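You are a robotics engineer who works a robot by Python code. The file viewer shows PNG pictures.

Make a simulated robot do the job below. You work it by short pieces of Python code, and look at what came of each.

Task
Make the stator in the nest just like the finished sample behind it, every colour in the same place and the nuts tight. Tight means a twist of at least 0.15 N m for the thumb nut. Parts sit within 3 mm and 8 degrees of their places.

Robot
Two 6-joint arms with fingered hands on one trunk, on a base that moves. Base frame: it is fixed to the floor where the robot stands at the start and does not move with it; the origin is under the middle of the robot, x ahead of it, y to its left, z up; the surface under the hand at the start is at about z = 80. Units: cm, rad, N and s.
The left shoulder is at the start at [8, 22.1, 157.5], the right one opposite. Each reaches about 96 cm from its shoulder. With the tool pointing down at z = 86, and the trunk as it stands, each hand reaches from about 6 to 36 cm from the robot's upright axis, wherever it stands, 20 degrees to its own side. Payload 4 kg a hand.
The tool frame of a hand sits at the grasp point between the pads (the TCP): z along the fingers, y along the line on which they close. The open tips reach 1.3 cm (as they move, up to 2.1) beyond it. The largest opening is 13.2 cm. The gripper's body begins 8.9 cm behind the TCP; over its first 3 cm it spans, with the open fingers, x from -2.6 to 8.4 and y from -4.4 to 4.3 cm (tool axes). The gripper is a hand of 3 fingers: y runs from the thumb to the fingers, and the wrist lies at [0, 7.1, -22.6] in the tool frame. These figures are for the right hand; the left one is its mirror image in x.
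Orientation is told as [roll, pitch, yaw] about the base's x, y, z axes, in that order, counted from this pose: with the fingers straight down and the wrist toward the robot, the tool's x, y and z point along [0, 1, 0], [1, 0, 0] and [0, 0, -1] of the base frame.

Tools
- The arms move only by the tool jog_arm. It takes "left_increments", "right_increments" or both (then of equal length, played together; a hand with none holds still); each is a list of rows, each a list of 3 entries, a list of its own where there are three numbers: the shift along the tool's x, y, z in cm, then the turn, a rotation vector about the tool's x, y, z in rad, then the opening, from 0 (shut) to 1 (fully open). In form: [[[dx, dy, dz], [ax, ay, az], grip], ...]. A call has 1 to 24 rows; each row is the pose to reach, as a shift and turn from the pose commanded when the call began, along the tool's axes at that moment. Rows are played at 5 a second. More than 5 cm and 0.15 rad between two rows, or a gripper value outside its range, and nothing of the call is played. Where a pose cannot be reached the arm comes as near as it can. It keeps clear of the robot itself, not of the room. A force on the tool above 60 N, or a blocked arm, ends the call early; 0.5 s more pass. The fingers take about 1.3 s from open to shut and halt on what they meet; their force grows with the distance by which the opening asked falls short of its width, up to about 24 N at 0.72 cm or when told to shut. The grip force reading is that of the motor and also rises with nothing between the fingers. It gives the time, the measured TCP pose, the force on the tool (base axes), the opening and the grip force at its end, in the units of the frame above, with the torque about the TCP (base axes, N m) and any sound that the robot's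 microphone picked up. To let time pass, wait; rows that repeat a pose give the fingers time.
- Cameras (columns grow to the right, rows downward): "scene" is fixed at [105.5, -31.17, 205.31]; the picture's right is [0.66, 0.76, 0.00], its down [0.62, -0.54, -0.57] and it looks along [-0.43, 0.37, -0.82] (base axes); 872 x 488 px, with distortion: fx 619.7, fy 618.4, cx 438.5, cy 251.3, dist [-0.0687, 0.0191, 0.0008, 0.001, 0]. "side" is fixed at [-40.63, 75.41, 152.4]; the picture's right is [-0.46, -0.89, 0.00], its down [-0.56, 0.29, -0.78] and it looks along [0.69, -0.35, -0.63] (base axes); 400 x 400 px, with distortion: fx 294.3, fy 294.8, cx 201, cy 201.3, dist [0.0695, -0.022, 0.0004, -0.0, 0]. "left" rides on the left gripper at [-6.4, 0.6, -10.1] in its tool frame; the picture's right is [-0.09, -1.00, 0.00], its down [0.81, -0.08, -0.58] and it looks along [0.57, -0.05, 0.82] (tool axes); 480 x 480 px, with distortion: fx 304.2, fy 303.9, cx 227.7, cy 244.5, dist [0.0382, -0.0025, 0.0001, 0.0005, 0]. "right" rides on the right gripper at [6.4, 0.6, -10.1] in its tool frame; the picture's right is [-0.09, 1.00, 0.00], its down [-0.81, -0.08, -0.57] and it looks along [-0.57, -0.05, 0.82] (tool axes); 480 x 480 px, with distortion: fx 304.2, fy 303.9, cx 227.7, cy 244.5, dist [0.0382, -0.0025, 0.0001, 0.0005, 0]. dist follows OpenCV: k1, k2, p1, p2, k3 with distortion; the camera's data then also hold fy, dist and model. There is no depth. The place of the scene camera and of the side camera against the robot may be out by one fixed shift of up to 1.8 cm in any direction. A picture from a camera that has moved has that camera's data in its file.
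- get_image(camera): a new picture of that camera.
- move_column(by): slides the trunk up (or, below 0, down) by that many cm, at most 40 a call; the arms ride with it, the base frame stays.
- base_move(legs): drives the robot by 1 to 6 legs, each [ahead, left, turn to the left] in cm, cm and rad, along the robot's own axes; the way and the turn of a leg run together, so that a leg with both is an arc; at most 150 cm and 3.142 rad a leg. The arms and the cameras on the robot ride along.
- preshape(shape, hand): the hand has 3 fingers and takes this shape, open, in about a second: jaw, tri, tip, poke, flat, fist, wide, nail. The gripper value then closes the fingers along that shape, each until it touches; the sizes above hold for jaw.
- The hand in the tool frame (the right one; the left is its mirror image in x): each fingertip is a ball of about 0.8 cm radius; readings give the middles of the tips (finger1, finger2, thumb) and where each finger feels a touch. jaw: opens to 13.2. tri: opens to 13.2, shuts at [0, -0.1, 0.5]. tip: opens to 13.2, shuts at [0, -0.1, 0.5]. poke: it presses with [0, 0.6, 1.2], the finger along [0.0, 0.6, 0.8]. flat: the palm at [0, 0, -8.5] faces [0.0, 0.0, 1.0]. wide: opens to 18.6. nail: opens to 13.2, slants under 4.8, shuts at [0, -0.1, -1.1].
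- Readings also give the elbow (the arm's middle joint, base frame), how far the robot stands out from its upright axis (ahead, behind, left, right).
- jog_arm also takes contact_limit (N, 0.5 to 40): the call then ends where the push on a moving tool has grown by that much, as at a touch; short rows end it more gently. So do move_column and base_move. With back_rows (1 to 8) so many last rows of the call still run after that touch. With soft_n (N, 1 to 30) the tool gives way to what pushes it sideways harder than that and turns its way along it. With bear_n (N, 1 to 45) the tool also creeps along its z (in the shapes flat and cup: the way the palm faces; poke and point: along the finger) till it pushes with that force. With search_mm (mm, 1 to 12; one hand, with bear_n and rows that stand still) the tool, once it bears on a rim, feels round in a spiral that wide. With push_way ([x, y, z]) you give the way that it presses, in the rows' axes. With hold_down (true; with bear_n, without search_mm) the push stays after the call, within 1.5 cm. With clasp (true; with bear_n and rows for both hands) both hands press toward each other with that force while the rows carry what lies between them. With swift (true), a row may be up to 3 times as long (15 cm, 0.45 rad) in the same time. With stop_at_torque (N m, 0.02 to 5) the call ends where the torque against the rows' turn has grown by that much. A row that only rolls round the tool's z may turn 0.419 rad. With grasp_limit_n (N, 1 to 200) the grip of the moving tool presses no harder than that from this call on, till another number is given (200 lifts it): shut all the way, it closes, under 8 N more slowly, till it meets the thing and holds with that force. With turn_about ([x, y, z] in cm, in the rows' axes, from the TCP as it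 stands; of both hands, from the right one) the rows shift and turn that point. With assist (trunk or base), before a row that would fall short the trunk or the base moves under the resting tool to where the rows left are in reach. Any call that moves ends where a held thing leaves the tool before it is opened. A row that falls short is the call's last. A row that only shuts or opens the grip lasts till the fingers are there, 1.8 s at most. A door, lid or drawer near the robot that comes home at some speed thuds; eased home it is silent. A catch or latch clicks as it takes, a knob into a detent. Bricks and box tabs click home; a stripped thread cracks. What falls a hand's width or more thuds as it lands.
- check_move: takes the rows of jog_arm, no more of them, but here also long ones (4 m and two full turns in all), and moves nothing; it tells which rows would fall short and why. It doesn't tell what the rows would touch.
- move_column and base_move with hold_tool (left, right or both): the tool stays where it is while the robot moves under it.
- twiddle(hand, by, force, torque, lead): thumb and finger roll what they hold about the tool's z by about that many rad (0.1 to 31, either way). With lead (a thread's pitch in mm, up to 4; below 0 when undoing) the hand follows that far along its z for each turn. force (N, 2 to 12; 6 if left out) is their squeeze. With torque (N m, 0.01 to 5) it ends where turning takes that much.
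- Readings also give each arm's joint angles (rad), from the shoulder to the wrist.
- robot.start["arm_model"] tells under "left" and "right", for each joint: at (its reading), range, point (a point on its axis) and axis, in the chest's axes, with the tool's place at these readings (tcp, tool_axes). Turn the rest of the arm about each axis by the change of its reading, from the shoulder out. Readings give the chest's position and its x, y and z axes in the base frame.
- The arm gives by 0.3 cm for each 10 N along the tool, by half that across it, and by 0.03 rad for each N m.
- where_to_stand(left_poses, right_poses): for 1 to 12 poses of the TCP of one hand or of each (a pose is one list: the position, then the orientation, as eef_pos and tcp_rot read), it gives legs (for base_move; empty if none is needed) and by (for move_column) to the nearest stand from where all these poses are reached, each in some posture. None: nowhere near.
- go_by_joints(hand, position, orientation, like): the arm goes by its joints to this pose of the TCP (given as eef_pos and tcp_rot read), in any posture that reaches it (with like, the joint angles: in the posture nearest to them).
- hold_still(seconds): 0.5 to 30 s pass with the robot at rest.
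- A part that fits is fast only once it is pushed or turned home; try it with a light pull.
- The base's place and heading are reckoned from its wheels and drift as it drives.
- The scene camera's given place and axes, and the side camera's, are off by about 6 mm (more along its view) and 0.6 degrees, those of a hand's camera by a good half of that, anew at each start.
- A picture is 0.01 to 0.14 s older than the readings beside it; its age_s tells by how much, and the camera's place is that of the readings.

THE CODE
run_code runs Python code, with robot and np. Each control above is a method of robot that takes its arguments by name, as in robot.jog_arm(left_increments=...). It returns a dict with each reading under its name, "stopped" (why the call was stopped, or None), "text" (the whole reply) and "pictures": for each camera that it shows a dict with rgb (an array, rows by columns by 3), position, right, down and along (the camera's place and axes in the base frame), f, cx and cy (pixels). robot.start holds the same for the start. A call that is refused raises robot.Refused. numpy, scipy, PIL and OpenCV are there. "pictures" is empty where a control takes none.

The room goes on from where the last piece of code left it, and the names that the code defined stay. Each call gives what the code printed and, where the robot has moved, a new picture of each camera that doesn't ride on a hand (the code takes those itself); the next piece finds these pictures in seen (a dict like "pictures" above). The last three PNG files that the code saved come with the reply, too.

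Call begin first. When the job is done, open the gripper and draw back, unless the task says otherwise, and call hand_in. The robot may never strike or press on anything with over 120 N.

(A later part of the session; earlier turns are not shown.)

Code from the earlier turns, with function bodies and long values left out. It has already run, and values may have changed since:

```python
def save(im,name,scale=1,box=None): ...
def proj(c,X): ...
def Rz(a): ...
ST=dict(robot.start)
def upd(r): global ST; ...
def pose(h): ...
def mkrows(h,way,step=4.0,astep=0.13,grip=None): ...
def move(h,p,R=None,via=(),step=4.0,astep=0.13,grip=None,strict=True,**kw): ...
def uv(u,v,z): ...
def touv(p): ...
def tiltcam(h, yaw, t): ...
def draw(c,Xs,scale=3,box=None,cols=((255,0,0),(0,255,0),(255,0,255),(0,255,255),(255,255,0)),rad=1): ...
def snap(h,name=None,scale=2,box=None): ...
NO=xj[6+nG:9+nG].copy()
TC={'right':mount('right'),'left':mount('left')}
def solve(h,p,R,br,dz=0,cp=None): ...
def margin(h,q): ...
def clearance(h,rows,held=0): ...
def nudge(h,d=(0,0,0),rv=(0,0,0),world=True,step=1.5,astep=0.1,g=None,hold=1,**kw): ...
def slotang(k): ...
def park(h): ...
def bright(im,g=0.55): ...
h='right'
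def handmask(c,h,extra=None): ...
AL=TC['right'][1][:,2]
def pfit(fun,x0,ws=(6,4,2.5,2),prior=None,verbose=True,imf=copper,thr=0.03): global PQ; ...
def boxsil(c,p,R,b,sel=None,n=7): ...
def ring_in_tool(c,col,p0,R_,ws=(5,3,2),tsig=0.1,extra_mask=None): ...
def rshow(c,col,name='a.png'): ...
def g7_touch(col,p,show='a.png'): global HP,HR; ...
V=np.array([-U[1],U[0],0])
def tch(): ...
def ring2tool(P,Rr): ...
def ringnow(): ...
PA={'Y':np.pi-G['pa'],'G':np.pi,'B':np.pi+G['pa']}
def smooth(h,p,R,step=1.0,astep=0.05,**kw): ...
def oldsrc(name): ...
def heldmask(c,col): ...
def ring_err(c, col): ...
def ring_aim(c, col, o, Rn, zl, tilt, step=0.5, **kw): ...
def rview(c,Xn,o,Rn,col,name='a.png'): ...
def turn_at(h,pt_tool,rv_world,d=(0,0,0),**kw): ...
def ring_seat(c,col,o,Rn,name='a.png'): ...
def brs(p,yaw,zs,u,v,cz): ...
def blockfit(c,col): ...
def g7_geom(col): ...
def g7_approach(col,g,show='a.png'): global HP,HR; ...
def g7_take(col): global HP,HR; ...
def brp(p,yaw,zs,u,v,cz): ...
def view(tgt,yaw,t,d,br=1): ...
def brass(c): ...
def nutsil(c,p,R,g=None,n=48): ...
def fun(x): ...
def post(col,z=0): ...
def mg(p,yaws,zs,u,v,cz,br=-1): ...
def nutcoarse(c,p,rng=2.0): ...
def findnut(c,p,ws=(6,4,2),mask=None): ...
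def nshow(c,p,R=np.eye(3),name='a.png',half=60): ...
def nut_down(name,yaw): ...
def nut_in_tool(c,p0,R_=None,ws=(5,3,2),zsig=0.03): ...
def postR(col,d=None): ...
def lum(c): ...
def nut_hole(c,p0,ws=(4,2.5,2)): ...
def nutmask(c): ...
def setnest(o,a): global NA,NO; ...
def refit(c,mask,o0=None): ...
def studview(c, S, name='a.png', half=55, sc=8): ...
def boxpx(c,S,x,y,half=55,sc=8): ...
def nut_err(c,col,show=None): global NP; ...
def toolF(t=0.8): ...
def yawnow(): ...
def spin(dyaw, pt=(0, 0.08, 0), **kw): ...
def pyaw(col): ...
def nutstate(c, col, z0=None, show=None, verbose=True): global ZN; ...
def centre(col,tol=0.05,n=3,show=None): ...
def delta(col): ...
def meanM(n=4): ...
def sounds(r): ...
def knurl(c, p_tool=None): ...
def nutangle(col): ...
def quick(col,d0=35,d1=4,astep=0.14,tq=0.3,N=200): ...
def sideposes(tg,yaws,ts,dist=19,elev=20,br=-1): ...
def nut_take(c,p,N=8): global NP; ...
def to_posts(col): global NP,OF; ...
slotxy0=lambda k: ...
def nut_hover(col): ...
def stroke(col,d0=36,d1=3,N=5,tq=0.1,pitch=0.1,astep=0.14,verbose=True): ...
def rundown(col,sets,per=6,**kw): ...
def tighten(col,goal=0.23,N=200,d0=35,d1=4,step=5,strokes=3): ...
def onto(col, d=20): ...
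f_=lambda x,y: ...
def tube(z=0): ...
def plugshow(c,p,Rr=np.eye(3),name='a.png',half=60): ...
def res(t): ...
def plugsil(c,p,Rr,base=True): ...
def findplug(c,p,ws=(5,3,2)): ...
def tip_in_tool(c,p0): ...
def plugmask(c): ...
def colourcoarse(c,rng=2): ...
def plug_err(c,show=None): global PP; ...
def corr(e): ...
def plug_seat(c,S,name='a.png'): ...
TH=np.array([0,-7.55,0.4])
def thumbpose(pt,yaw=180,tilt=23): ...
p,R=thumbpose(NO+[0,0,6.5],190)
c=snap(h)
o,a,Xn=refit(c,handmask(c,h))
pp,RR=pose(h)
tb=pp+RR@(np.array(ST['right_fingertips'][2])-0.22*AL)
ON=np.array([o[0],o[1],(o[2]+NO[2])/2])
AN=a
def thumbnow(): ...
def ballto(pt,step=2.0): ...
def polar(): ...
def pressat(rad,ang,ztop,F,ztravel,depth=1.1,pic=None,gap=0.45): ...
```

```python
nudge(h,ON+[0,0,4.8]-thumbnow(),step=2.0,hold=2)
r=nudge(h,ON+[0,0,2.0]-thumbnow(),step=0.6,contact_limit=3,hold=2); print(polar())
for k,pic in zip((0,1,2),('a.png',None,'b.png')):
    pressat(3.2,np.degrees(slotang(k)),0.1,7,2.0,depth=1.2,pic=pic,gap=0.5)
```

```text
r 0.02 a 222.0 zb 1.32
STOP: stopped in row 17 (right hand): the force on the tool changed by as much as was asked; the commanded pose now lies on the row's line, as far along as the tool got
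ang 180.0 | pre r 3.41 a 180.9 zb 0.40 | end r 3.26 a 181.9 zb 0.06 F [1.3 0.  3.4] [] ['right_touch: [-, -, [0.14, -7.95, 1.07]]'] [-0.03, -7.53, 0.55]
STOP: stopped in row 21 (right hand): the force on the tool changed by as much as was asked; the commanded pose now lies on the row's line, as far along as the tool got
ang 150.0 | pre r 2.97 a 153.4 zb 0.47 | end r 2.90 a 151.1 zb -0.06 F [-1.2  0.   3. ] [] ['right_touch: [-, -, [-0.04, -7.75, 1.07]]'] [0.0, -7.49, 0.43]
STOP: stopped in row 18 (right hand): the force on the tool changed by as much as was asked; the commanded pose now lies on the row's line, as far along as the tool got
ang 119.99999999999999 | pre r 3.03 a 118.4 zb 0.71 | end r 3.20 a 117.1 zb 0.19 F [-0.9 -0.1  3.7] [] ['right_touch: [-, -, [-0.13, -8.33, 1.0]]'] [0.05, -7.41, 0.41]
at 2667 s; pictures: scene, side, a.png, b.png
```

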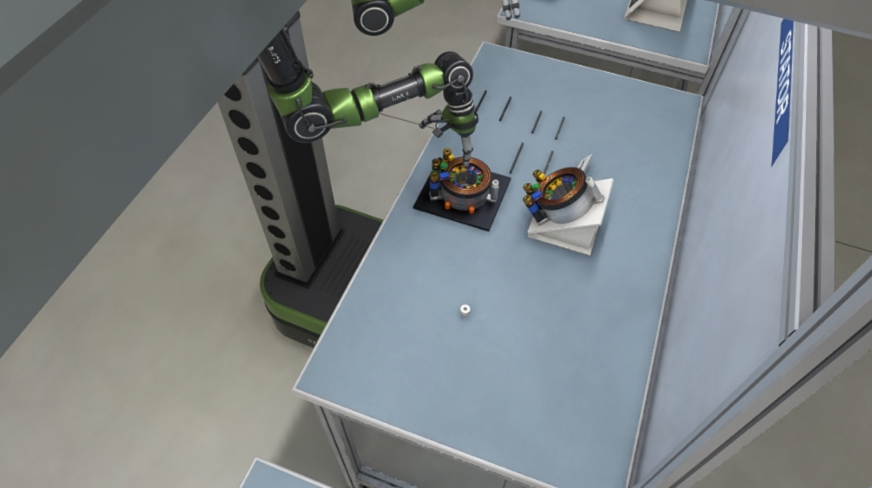

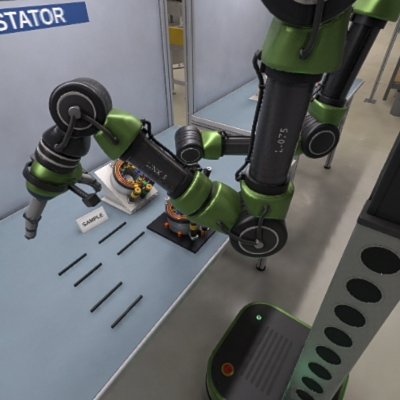

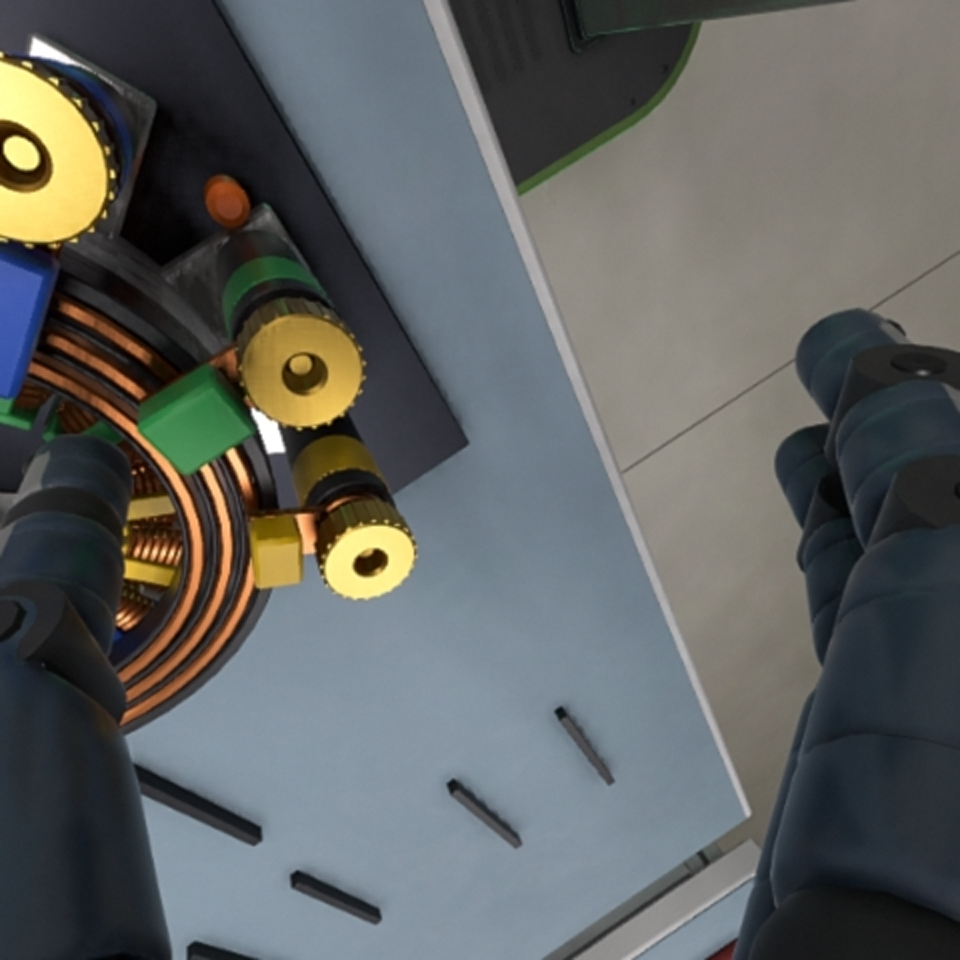

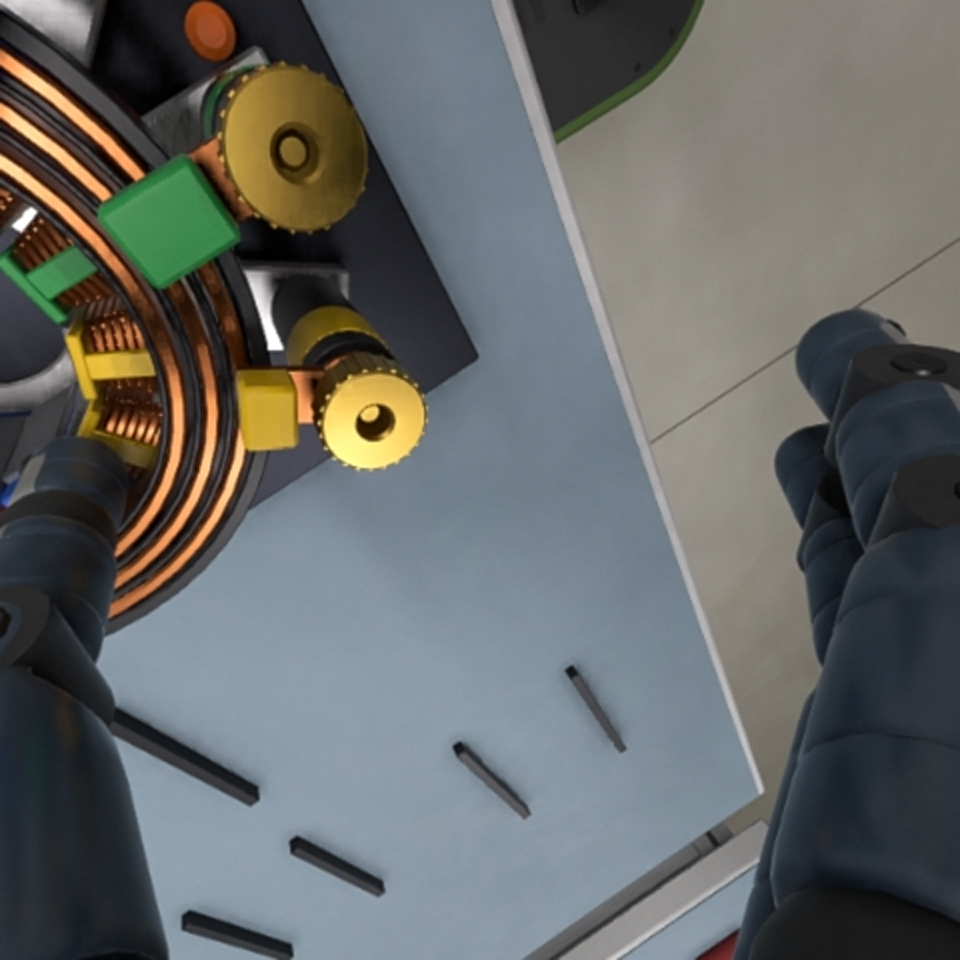

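```python
for k in range(3,12):
    pressat(3.2,round(np.degrees(slotang(k))),0.1,7,2.0,depth=1.2,gap=0.5)
nudge(h,ON+[0,0,2.0]-thumbnow(),step=1.0,hold=1)
nudge(h,ON+[0,0,8.0]-thumbnow(),step=1.5,hold=2)
c=snap(h,'a.png')
```

```text
STOP: stopped in row 21 (right hand): the force on the tool changed by as much as was asked; the commanded pose now lies on the row's line, as far along as the tool got
ang 90 | pre r 3.24 a 87.8 zb 0.59 | end r 3.30 a 88.5 zb 0.14 F [-0.7 -1.6  3.4] [] ['right_touch: [-, -, [-0.16, -7.7, 0.94]]'] [0.05, -7.41, 0.41]
STOP: stopped in row 14 (right hand): the force on the tool changed by as much as was asked; the commanded pose now lies on the row's line, as far along as the tool got
ang 60 | pre r 3.28 a 59.6 zb 0.52 | end r 3.17 a 57.2 zb 0.22 F [0.  0.4 0.4] [] ['right_touch: [-, -, [-0.38, -8.08, 0.89]]'] [0.05, -7.41, 0.41]
STOP: stopped in row 17 (right hand): the force on the tool changed by as much as was asked; the commanded pose now lies on the row's line, as far along as the tool got
ang 30 | pre r 3.28 a 30.2 zb 0.76 | end r 3.20 a 30.3 zb 0.12 F [-4.3 -1.7  2.9] [] ['right_touch: [-, -, [-0.46, -8.31, 0.58]]'] [0.05, -7.41, 0.41]
STOP: stopped in row 15 (right hand): the force on the tool changed by as much as was asked; the commanded pose now lies on the row's line, as far along as the tool got
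ang 0 | pre r 3.21 a 359.3 zb 0.63 | end r 3.23 a 0.5 zb 0.27 F [-0.3 -0.3  1.1] [] ['right_touch: [-, -, [0.1, -8.09, 1.04]]'] [0.03, -7.5, 0.36]
STOP: stopped in row 14 (right hand): the force on the tool changed by as much as was asked; the commanded pose now lies on the row's line, as far along as the tool got
ang -30 | pre r 3.14 a 330.7 zb 0.64 | end r 3.23 a 332.9 zb 0.22 F [-0.9  0.2  2.2] [] ['right_touch: [-, -, [0.21, -8.31, 0.94]]'] [0.03, -7.5, 0.36]
STOP: stopped in row 16 (right hand): the force on the tool changed by as much as was asked; the commanded pose now lies on the row's line, as far along as the tool got
ang -60 | pre r 3.08 a 300.0 zb 0.61 | end r 3.09 a 300.3 zb 0.25 F [-0.5 -0.5  2.9] [] ['right_touch: [-, -, [0.14, -8.36, 1.02]]'] [0.03, -7.5, 0.36]
STOP: stopped in row 15 (right hand): the force on the tool changed by as much as was asked; the commanded pose now lies on the row's line, as far along as the tool got
ang -90 | pre r 3.12 a 269.8 zb 0.58 | end r 3.09 a 273.5 zb 0.28 F [ 0.  -0.2  0.6] [] ['right_touch: [-, -, [-0.07, -8.14, 1.13]]'] [0.01, -7.55, 0.36]
STOP: stopped in row 17 (right hand): the force on the tool changed by as much as was asked; the commanded pose now lies on the row's line, as far along as the tool got
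ang -120 | pre r 3.19 a 243.7 zb 0.47 | end r 3.15 a 241.3 zb -0.01 F [-0.4 -0.5  4. ] [] ['right_touch: [-, -, [0.02, -7.81, 1.04]]'] [0.03, -7.5, 0.42]
STOP: stopped in row 18 (right hand): the force on the tool changed by as much as was asked; the commanded pose now lies on the row's line, as far along as the tool got
ang -150 | pre r 3.27 a 206.6 zb 0.62 | end r 3.09 a 208.1 zb 0.19 F [-0.2 -0.2  3. ] [] ['right_touch: [-, -, [0.18, -7.94, 1.11]]'] [0.03, -7.5, 0.42]
at 2728 s; pictures: scene, side, a.png
```

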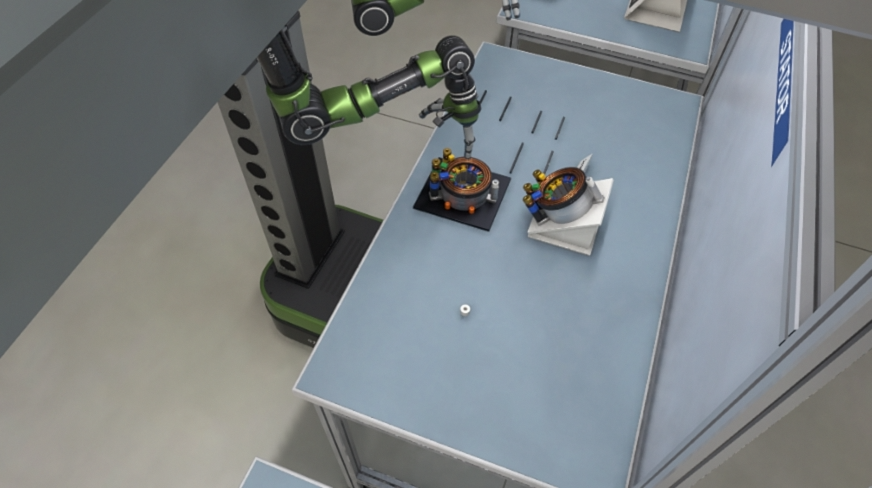

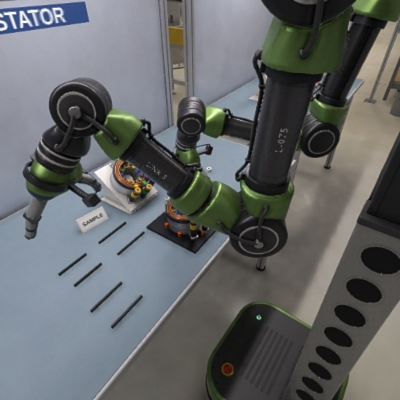

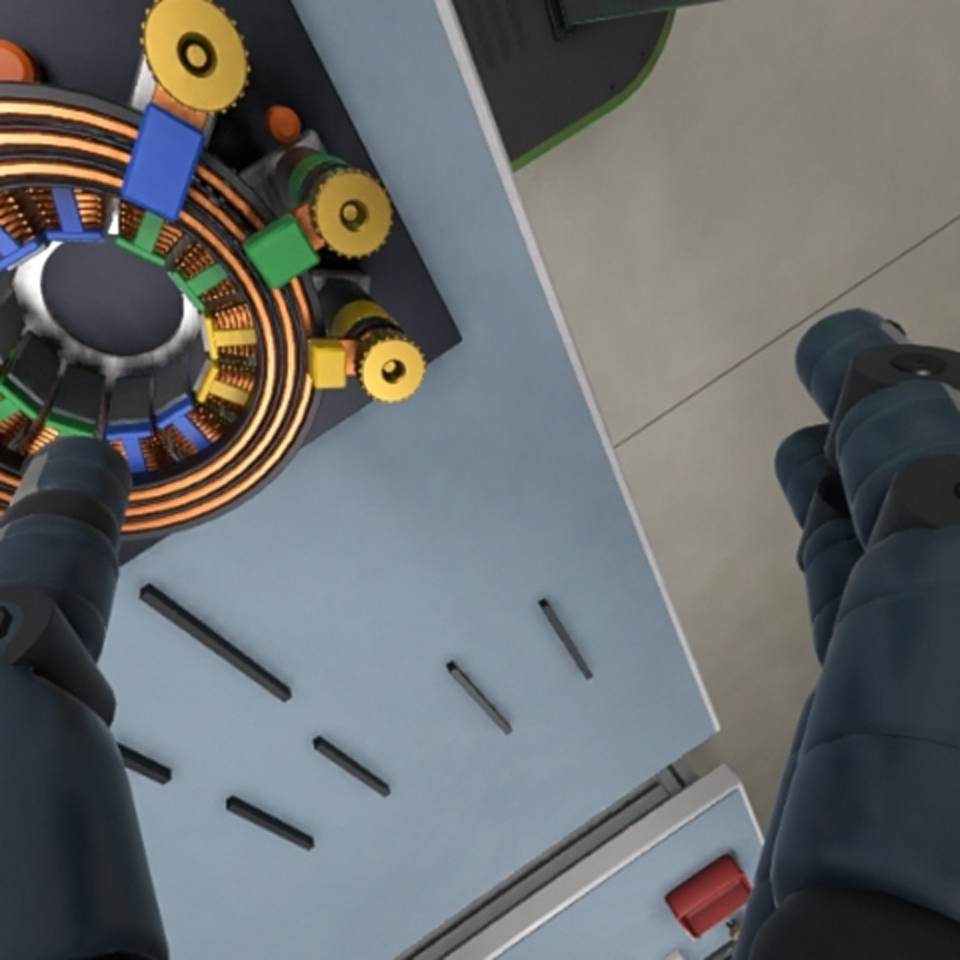

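```python
# camera straight down between nest and sample
cands=[]
for yaw in (180,195,210,165,150):
    for t in (35,25,15):
        for zc in (117,113):
            R=tiltcam(h,yaw,t); al=R@AL
            tg=uv(60,26.3,88); cam=tg-al*(zc-88)/(-al[2])
            p=cam-R@TC[h][0]; q=solve(h,p,R,-1); m=margin(h,q) if q is not None else -1
            cands.append((round(float(m),2),yaw,t,zc,p.round(1)))
for c_ in sorted(cands,key=lambda x:-x[0])[:12]: print(c_)
```

```text
(0.49, 195, 15, 113, array([ 41.3,  45.9, 101.3]))
(0.43, 195, 25, 113, array([ 40.7,  48.4, 100.9]))
(0.4, 195, 35, 113, array([ 40.1,  50.6, 100.8]))
(0.4, 195, 15, 117, array([ 41.5,  44.4, 105.3]))
(0.37, 210, 35, 113, array([ 40.3,  50.6, 100.8]))
(0.35, 195, 25, 117, array([ 40.7,  47.7, 104.9]))
(0.33, 210, 25, 113, array([ 41.5,  48.6, 100.9]))
(0.32, 180, 15, 113, array([ 39.8,  45.9, 101.3]))
(0.32, 195, 35, 117, array([ 39.9,  50.6, 104.8]))
(0.28, 180, 25, 113, array([ 39.9,  48.5, 100.9]))
(0.28, 210, 35, 117, array([ 40.2,  50.5, 104.8]))
(0.28, 210, 15, 113, array([ 42.7,  46.3, 101.3]))
at 2728 s; pictures: none, as the robot has not moved
```

```python
R=tiltcam(h,195,25); p=np.array([40.7,47.7,105.5])
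p0,R0_=pose(h)
move(h,p,R,via=[(np.array([p0[0]+3,p0[1],105.0]),R)],step=3,astep=0.1)
upd(robot.hold_still(seconds=0.8))
cfin=snap(h,'a.png',scale=3,box=(40,40,440,340))
```

```text
at 2731 s; pictures: scene, side, a.png
```

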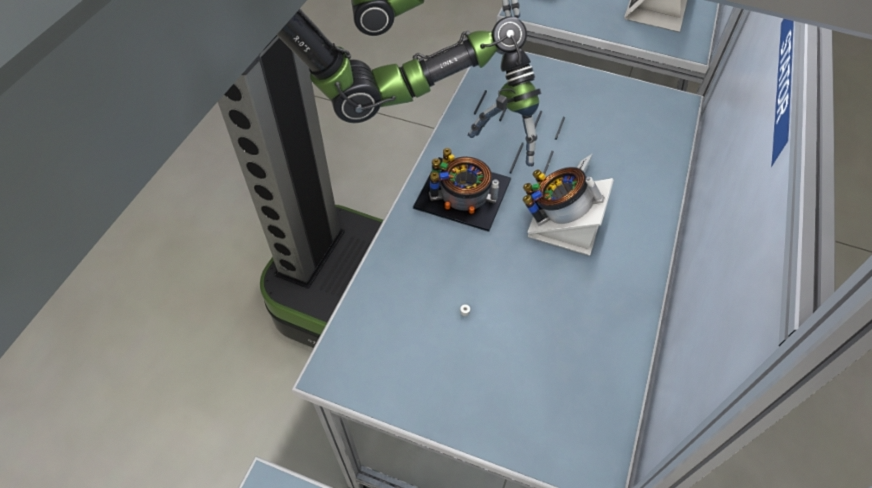

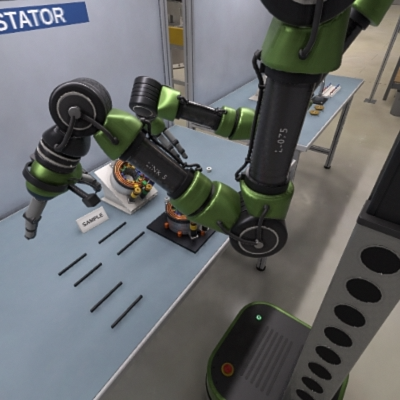

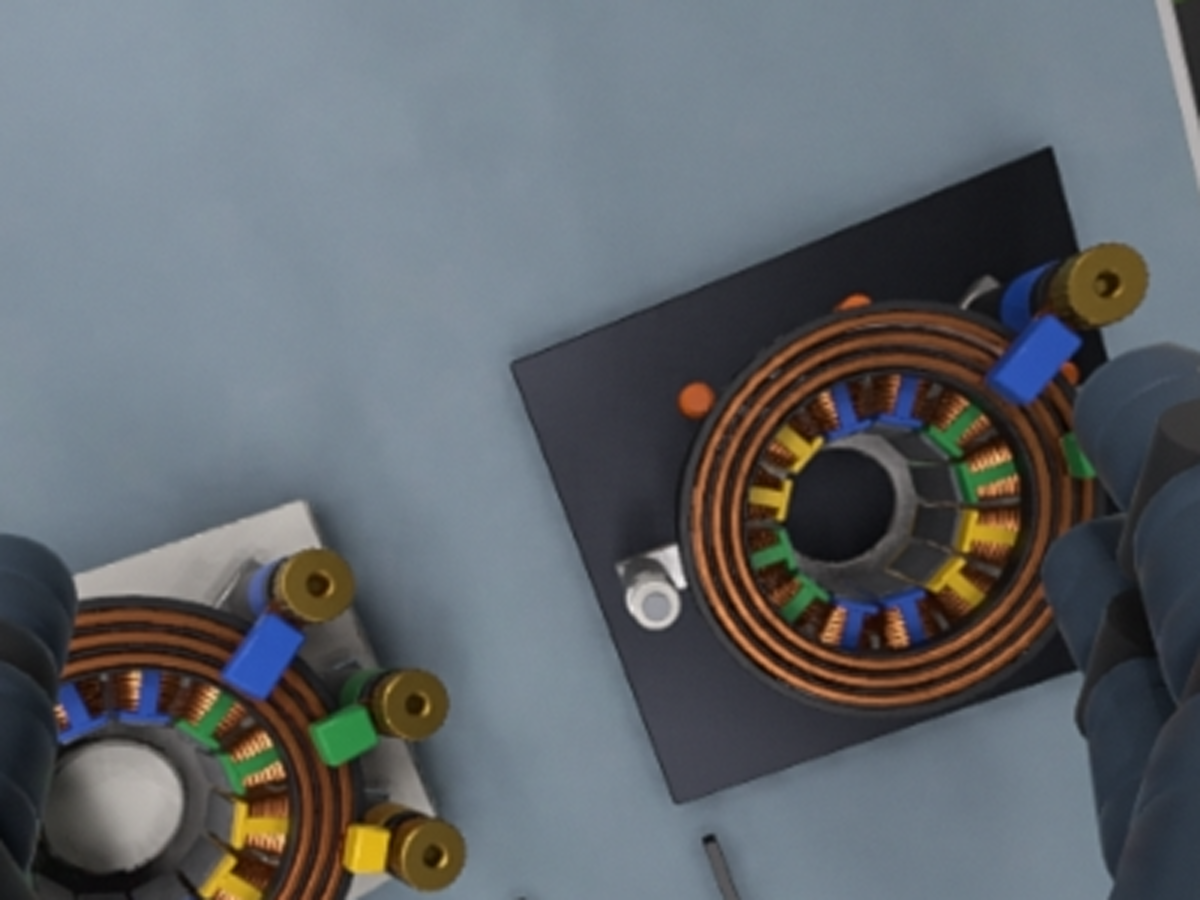

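```python
R=tiltcam(h,205,8); al=R@AL
best=[]
for dv in (4,6,8,10):
    p=np.array([41.5,45.5,106.0])+dv*V; q=solve(h,p,R,-1); m=margin(h,q) if q is not None else -1
    print(dv,m)
p=np.array([41.5,45.5,106.0])+8*V
move(h,p,R,step=3,astep=0.1)
upd(robot.hold_still(seconds=0.8))
cfin=snap(h); save(cfin['rgb'],'a.png',3,(0,0,480,300))
```

```text
4 0.3809722323816991
6 0.4145026819051356
8 0.4475432691113892
10 0.4802734558373243
at 2734 s; pictures: scene, side, a.png
```

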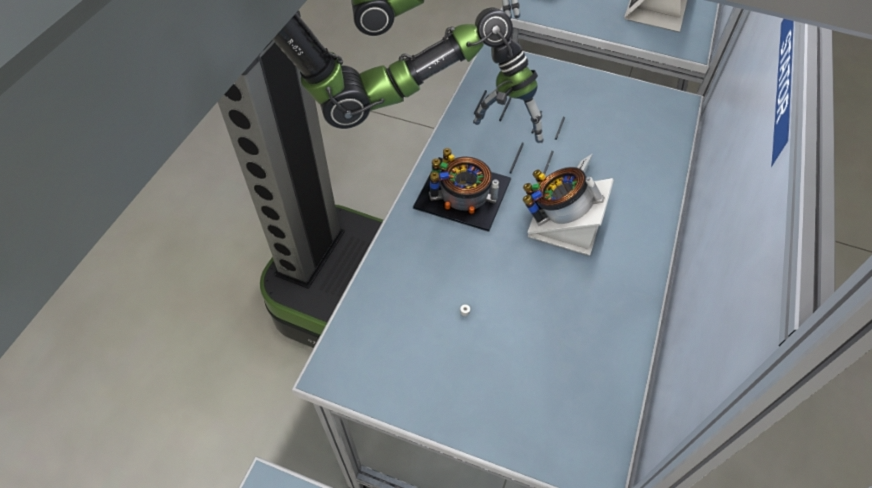

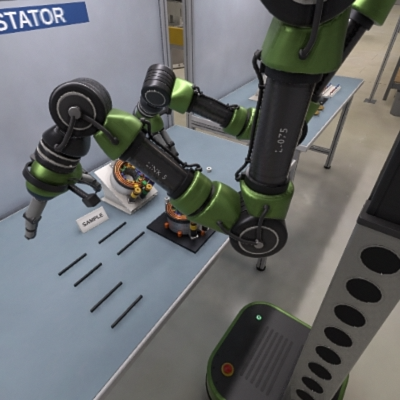

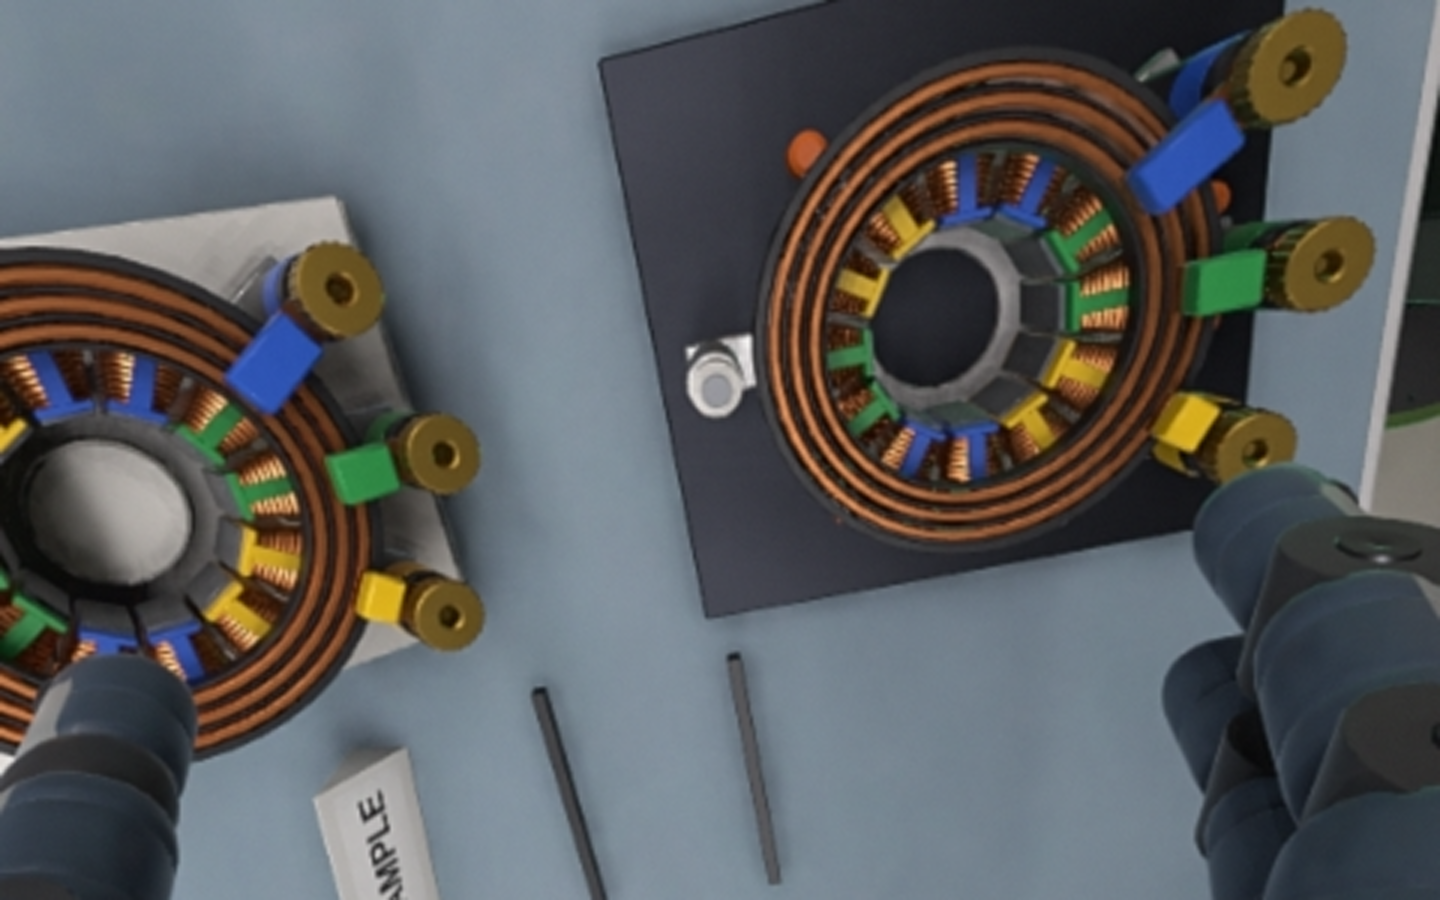

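```python
tg=post('G' if 'G' in PA else list(PA)[1],1.5); print(PA.keys())
for el in (15,22):
    out=sideposes(tg,range(90,200,10),(-10,-20,-30,-40),dist=19,elev=el)
    for o_ in sorted(out,key=lambda x:-x[0])[:14]:
        m,yaw,t,p,R=o_
        al=R@AL; cam=p+R@TC[h][0]; ang=np.degrees(np.arccos(al@(tg-cam)/np.linalg.norm(tg-cam)))
        print(el,m,yaw,t,'tcp',touv(p).round(1),'cam',touv(cam).round(1),'off-axis %.0f'%ang)
```

```text
dict_keys(['Y', 'G', 'B'])
15 0.19 140 -10 tcp [31.9 21.9 84.1] cam [24.  19.5 93.2] off-axis 30
15 0.15 140 -20 tcp [33.2 22.4 85.7] cam [24.  19.5 93.2] off-axis 20
15 0.14 150 -10 tcp [32.8 20.4 84.1] cam [25.5 16.6 93.2] off-axis 30
15 0.11 140 -30 tcp [34.3 22.8 87.4] cam [24.  19.5 93.2] off-axis 10
15 0.1 130 -20 tcp [32.7 23.8 85.7] cam [23.1 22.6 93.2] off-axis 20
15 0.1 130 -30 tcp [33.8 24.1 87.4] cam [23.1 22.6 93.2] off-axis 10
15 0.09 130 -40 tcp [34.6 24.2 89.4] cam [23.1 22.6 93.2] off-axis 3
15 0.09 160 -10 tcp [34.  19.  84.1] cam [27.4 14.1 93.2] off-axis 30
15 0.08 150 -20 tcp [34.  21.1 85.7] cam [25.5 16.6 93.2] off-axis 20
22 0.15 140 -20 tcp [33.9 22.7 87.9] cam [24.7 19.8 95.4] off-axis 13
22 0.14 140 -10 tcp [32.6 22.1 86.3] cam [24.7 19.8 95.4] off-axis 23
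22 0.14 150 -10 tcp [33.4 20.7 86.3] cam [26.1 17.  95.4] off-axis 23
22 0.11 140 -30 tcp [35.  23.1 89.6] cam [24.7 19.8 95.4] off-axis 4
22 0.09 150 -20 tcp [34.7 21.5 87.9] cam [26.1 17.  95.4] off-axis 13
22 0.09 160 -10 tcp [34.5 19.5 86.3] cam [27.9 14.6 95.4] off-axis 23
at 2734 s; pictures: none, as the robot has not moved
```

```python
out=sideposes(tg,[140],[-20],dist=19,elev=15); m,yaw,t,p,R=out[0]
way=[(uv(44,25,104),tiltcam(h,180,0)),(uv(35,23,98),tiltcam(h,155,-10)),(p+[0,0,5],R)]
for w in way+[(p,R)]:
    q=solve(h,w[0],w[1],-1); print(None if q is None else round(margin(h,q),2))
rows=mkrows(h,way+[(p,R)],3.0,0.1,None); print(len(rows),'clearance',clearance(h,rows))
```

```text
0.22
0.08
0.12
0.15
16 clearance 2.7180128415233042
at 2734 s; pictures: none, as the robot has not moved
```

```python
move(h,way[2][0],way[2][1],via=way[:2],step=3,astep=0.1)
move(h,p,R,step=1.0,contact_limit=5)
upd(robot.hold_still(seconds=0.8))
cs=snap(h,'a.png',2)
pts=proj(cs,np.array([post(k,1.5) for k in 'YGB'])); print(pts)
ims=[draw(cs,[],8,(x-30,y-36,x+30,y+36)) for x,y in pts]
save(bright(np.hstack(ims)) if False else np.hstack(ims),'b.png',1)
```

```text
[[318.31 368.18]
 [256.9  359.54]
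 [173.89 363.1 ]]
at 2741 s; pictures: scene, side, a.png, b.png
```

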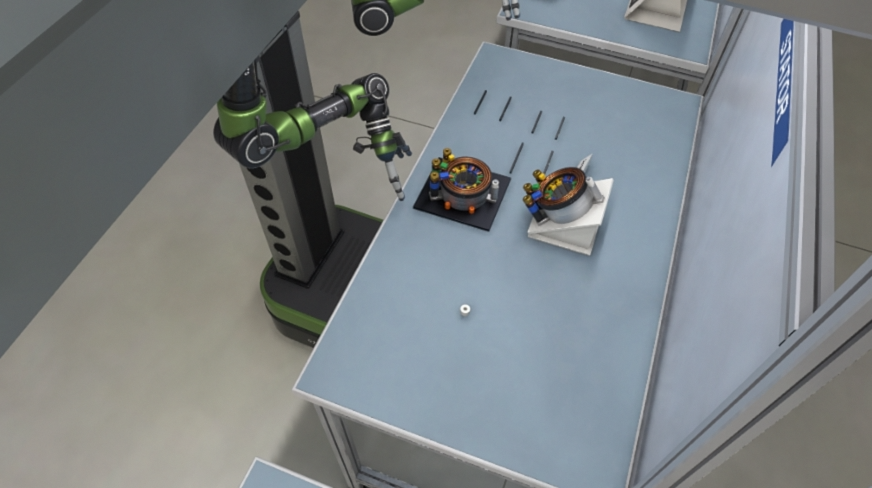

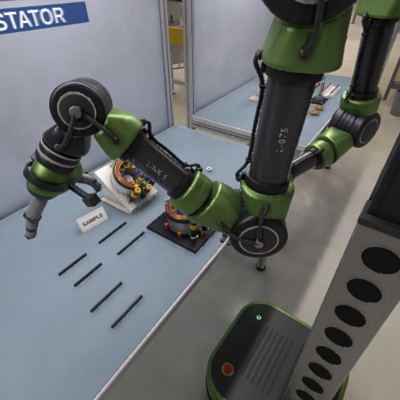

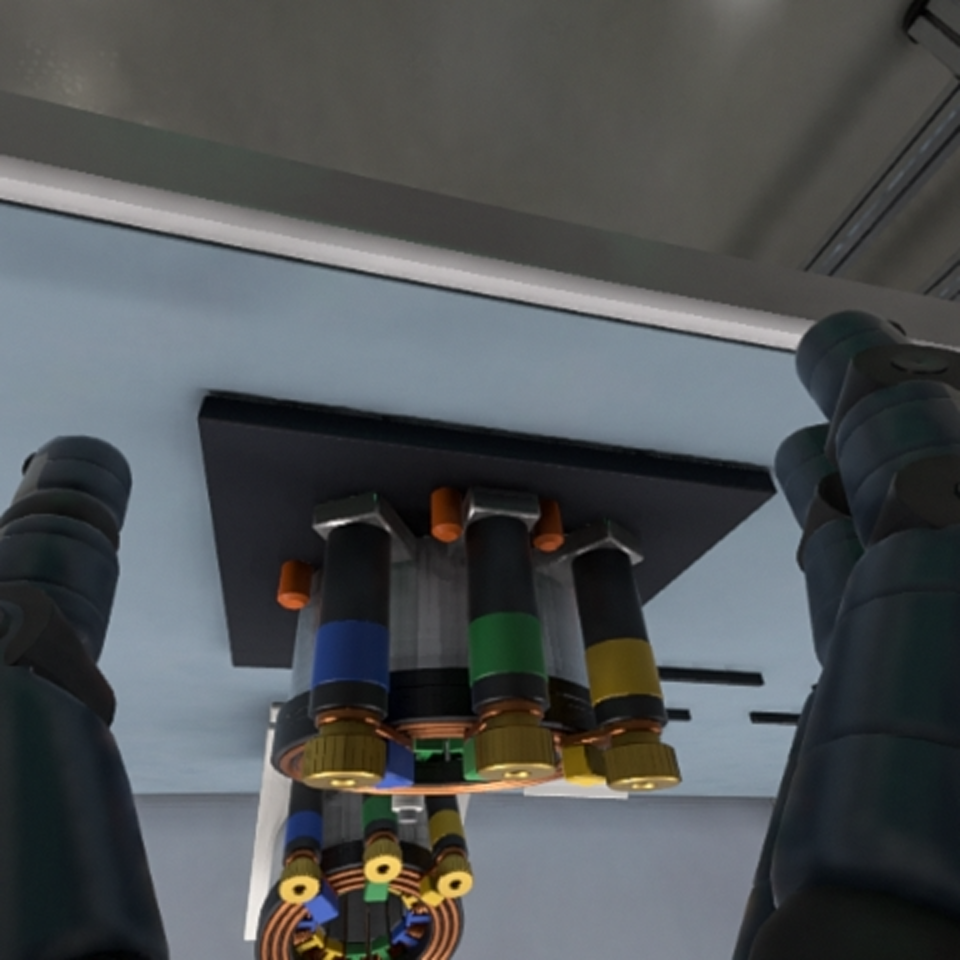

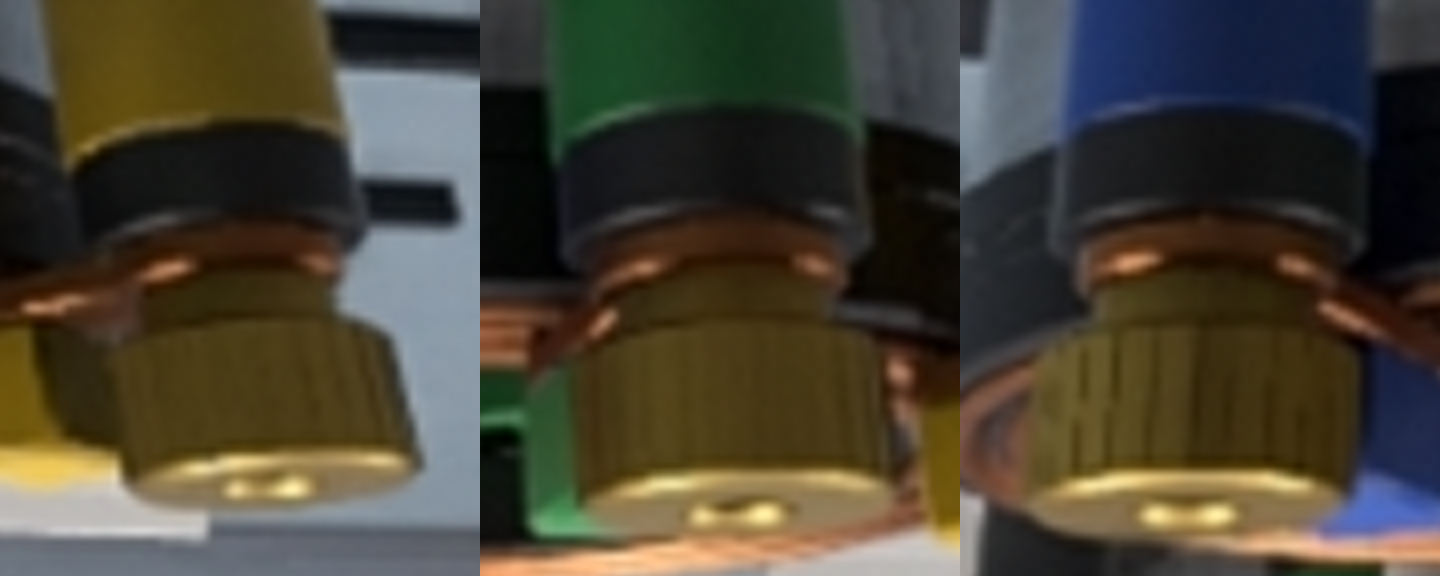

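```python
move(h,p+[0,0,6],R,step=2)
move(h,uv(34,20,100),tiltcam(h,155,-10),step=3,astep=0.1)
try:
    park(h)
except Exception as e: print(e)
r=upd(robot.hold_still(seconds=1.0))
for k in ('left','right'): print(k,touv(pose(k)[0]).round(1),r[k+'_grip_width'],r[k+'_wrist_force'])
s=robot.get_image(camera='scene')['pictures']['scene']
save(s['rgb'],'a.png',5,(400,130,630,270))
```

```text
right parked [ 48.61 -19.54 113.29]
left [ 47.9  64.6 113.9] 13.15 [0.6, 0.0, 0.5]
right [ 48.6 -19.6 113.3] 13.15 [0.0, -1.2, 0.0]
at 2748 s; pictures: scene, side, a.png
```

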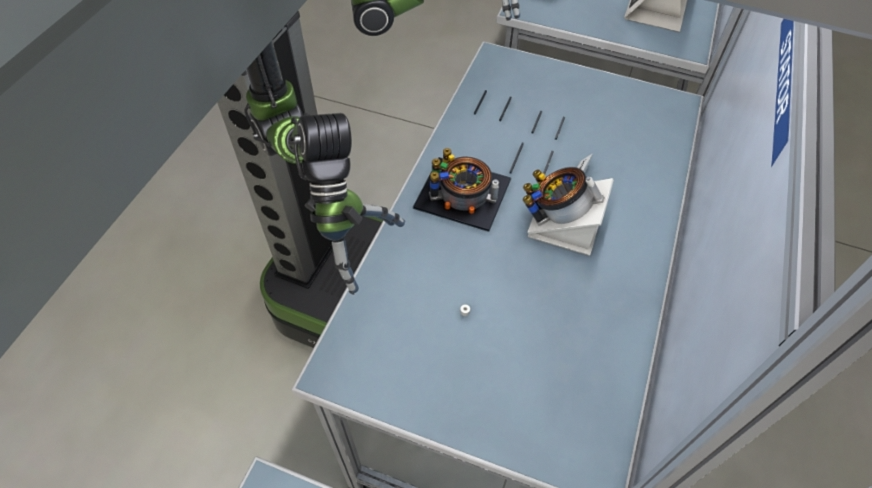

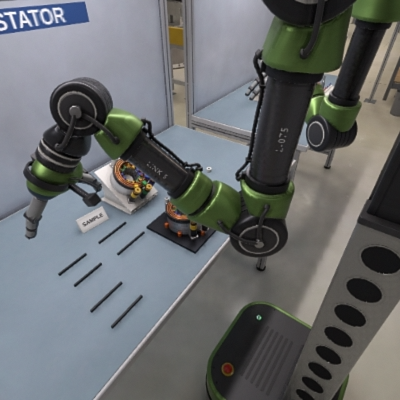

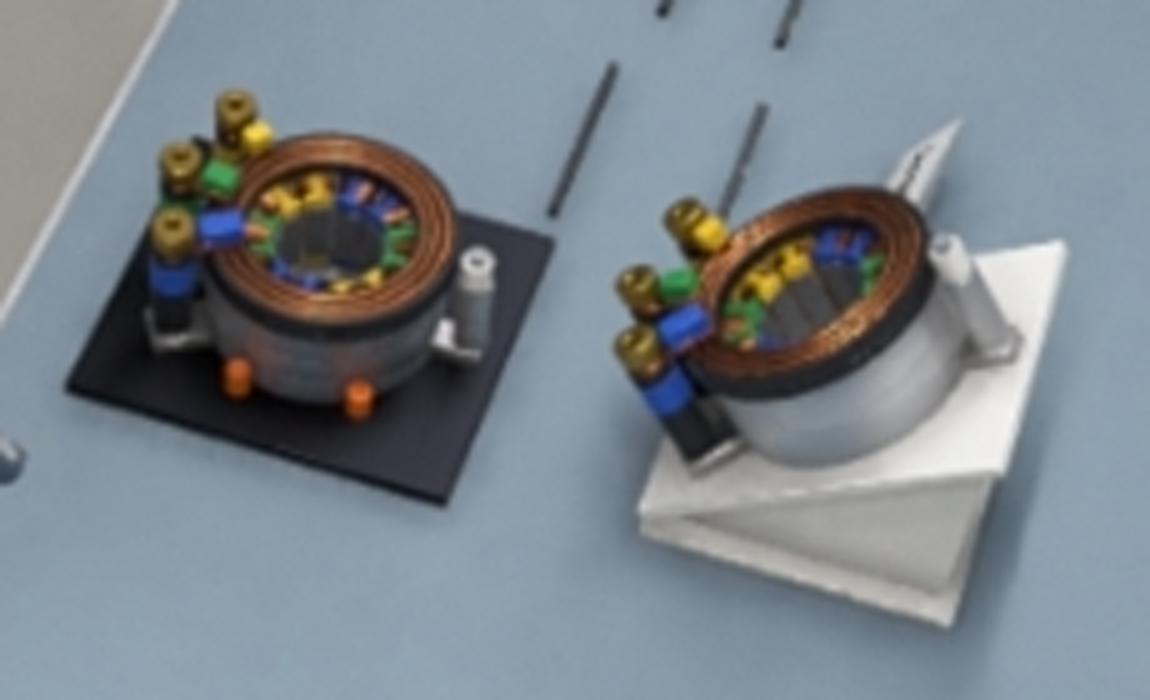

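Request:
hand_in()

```text
Handed in.
```

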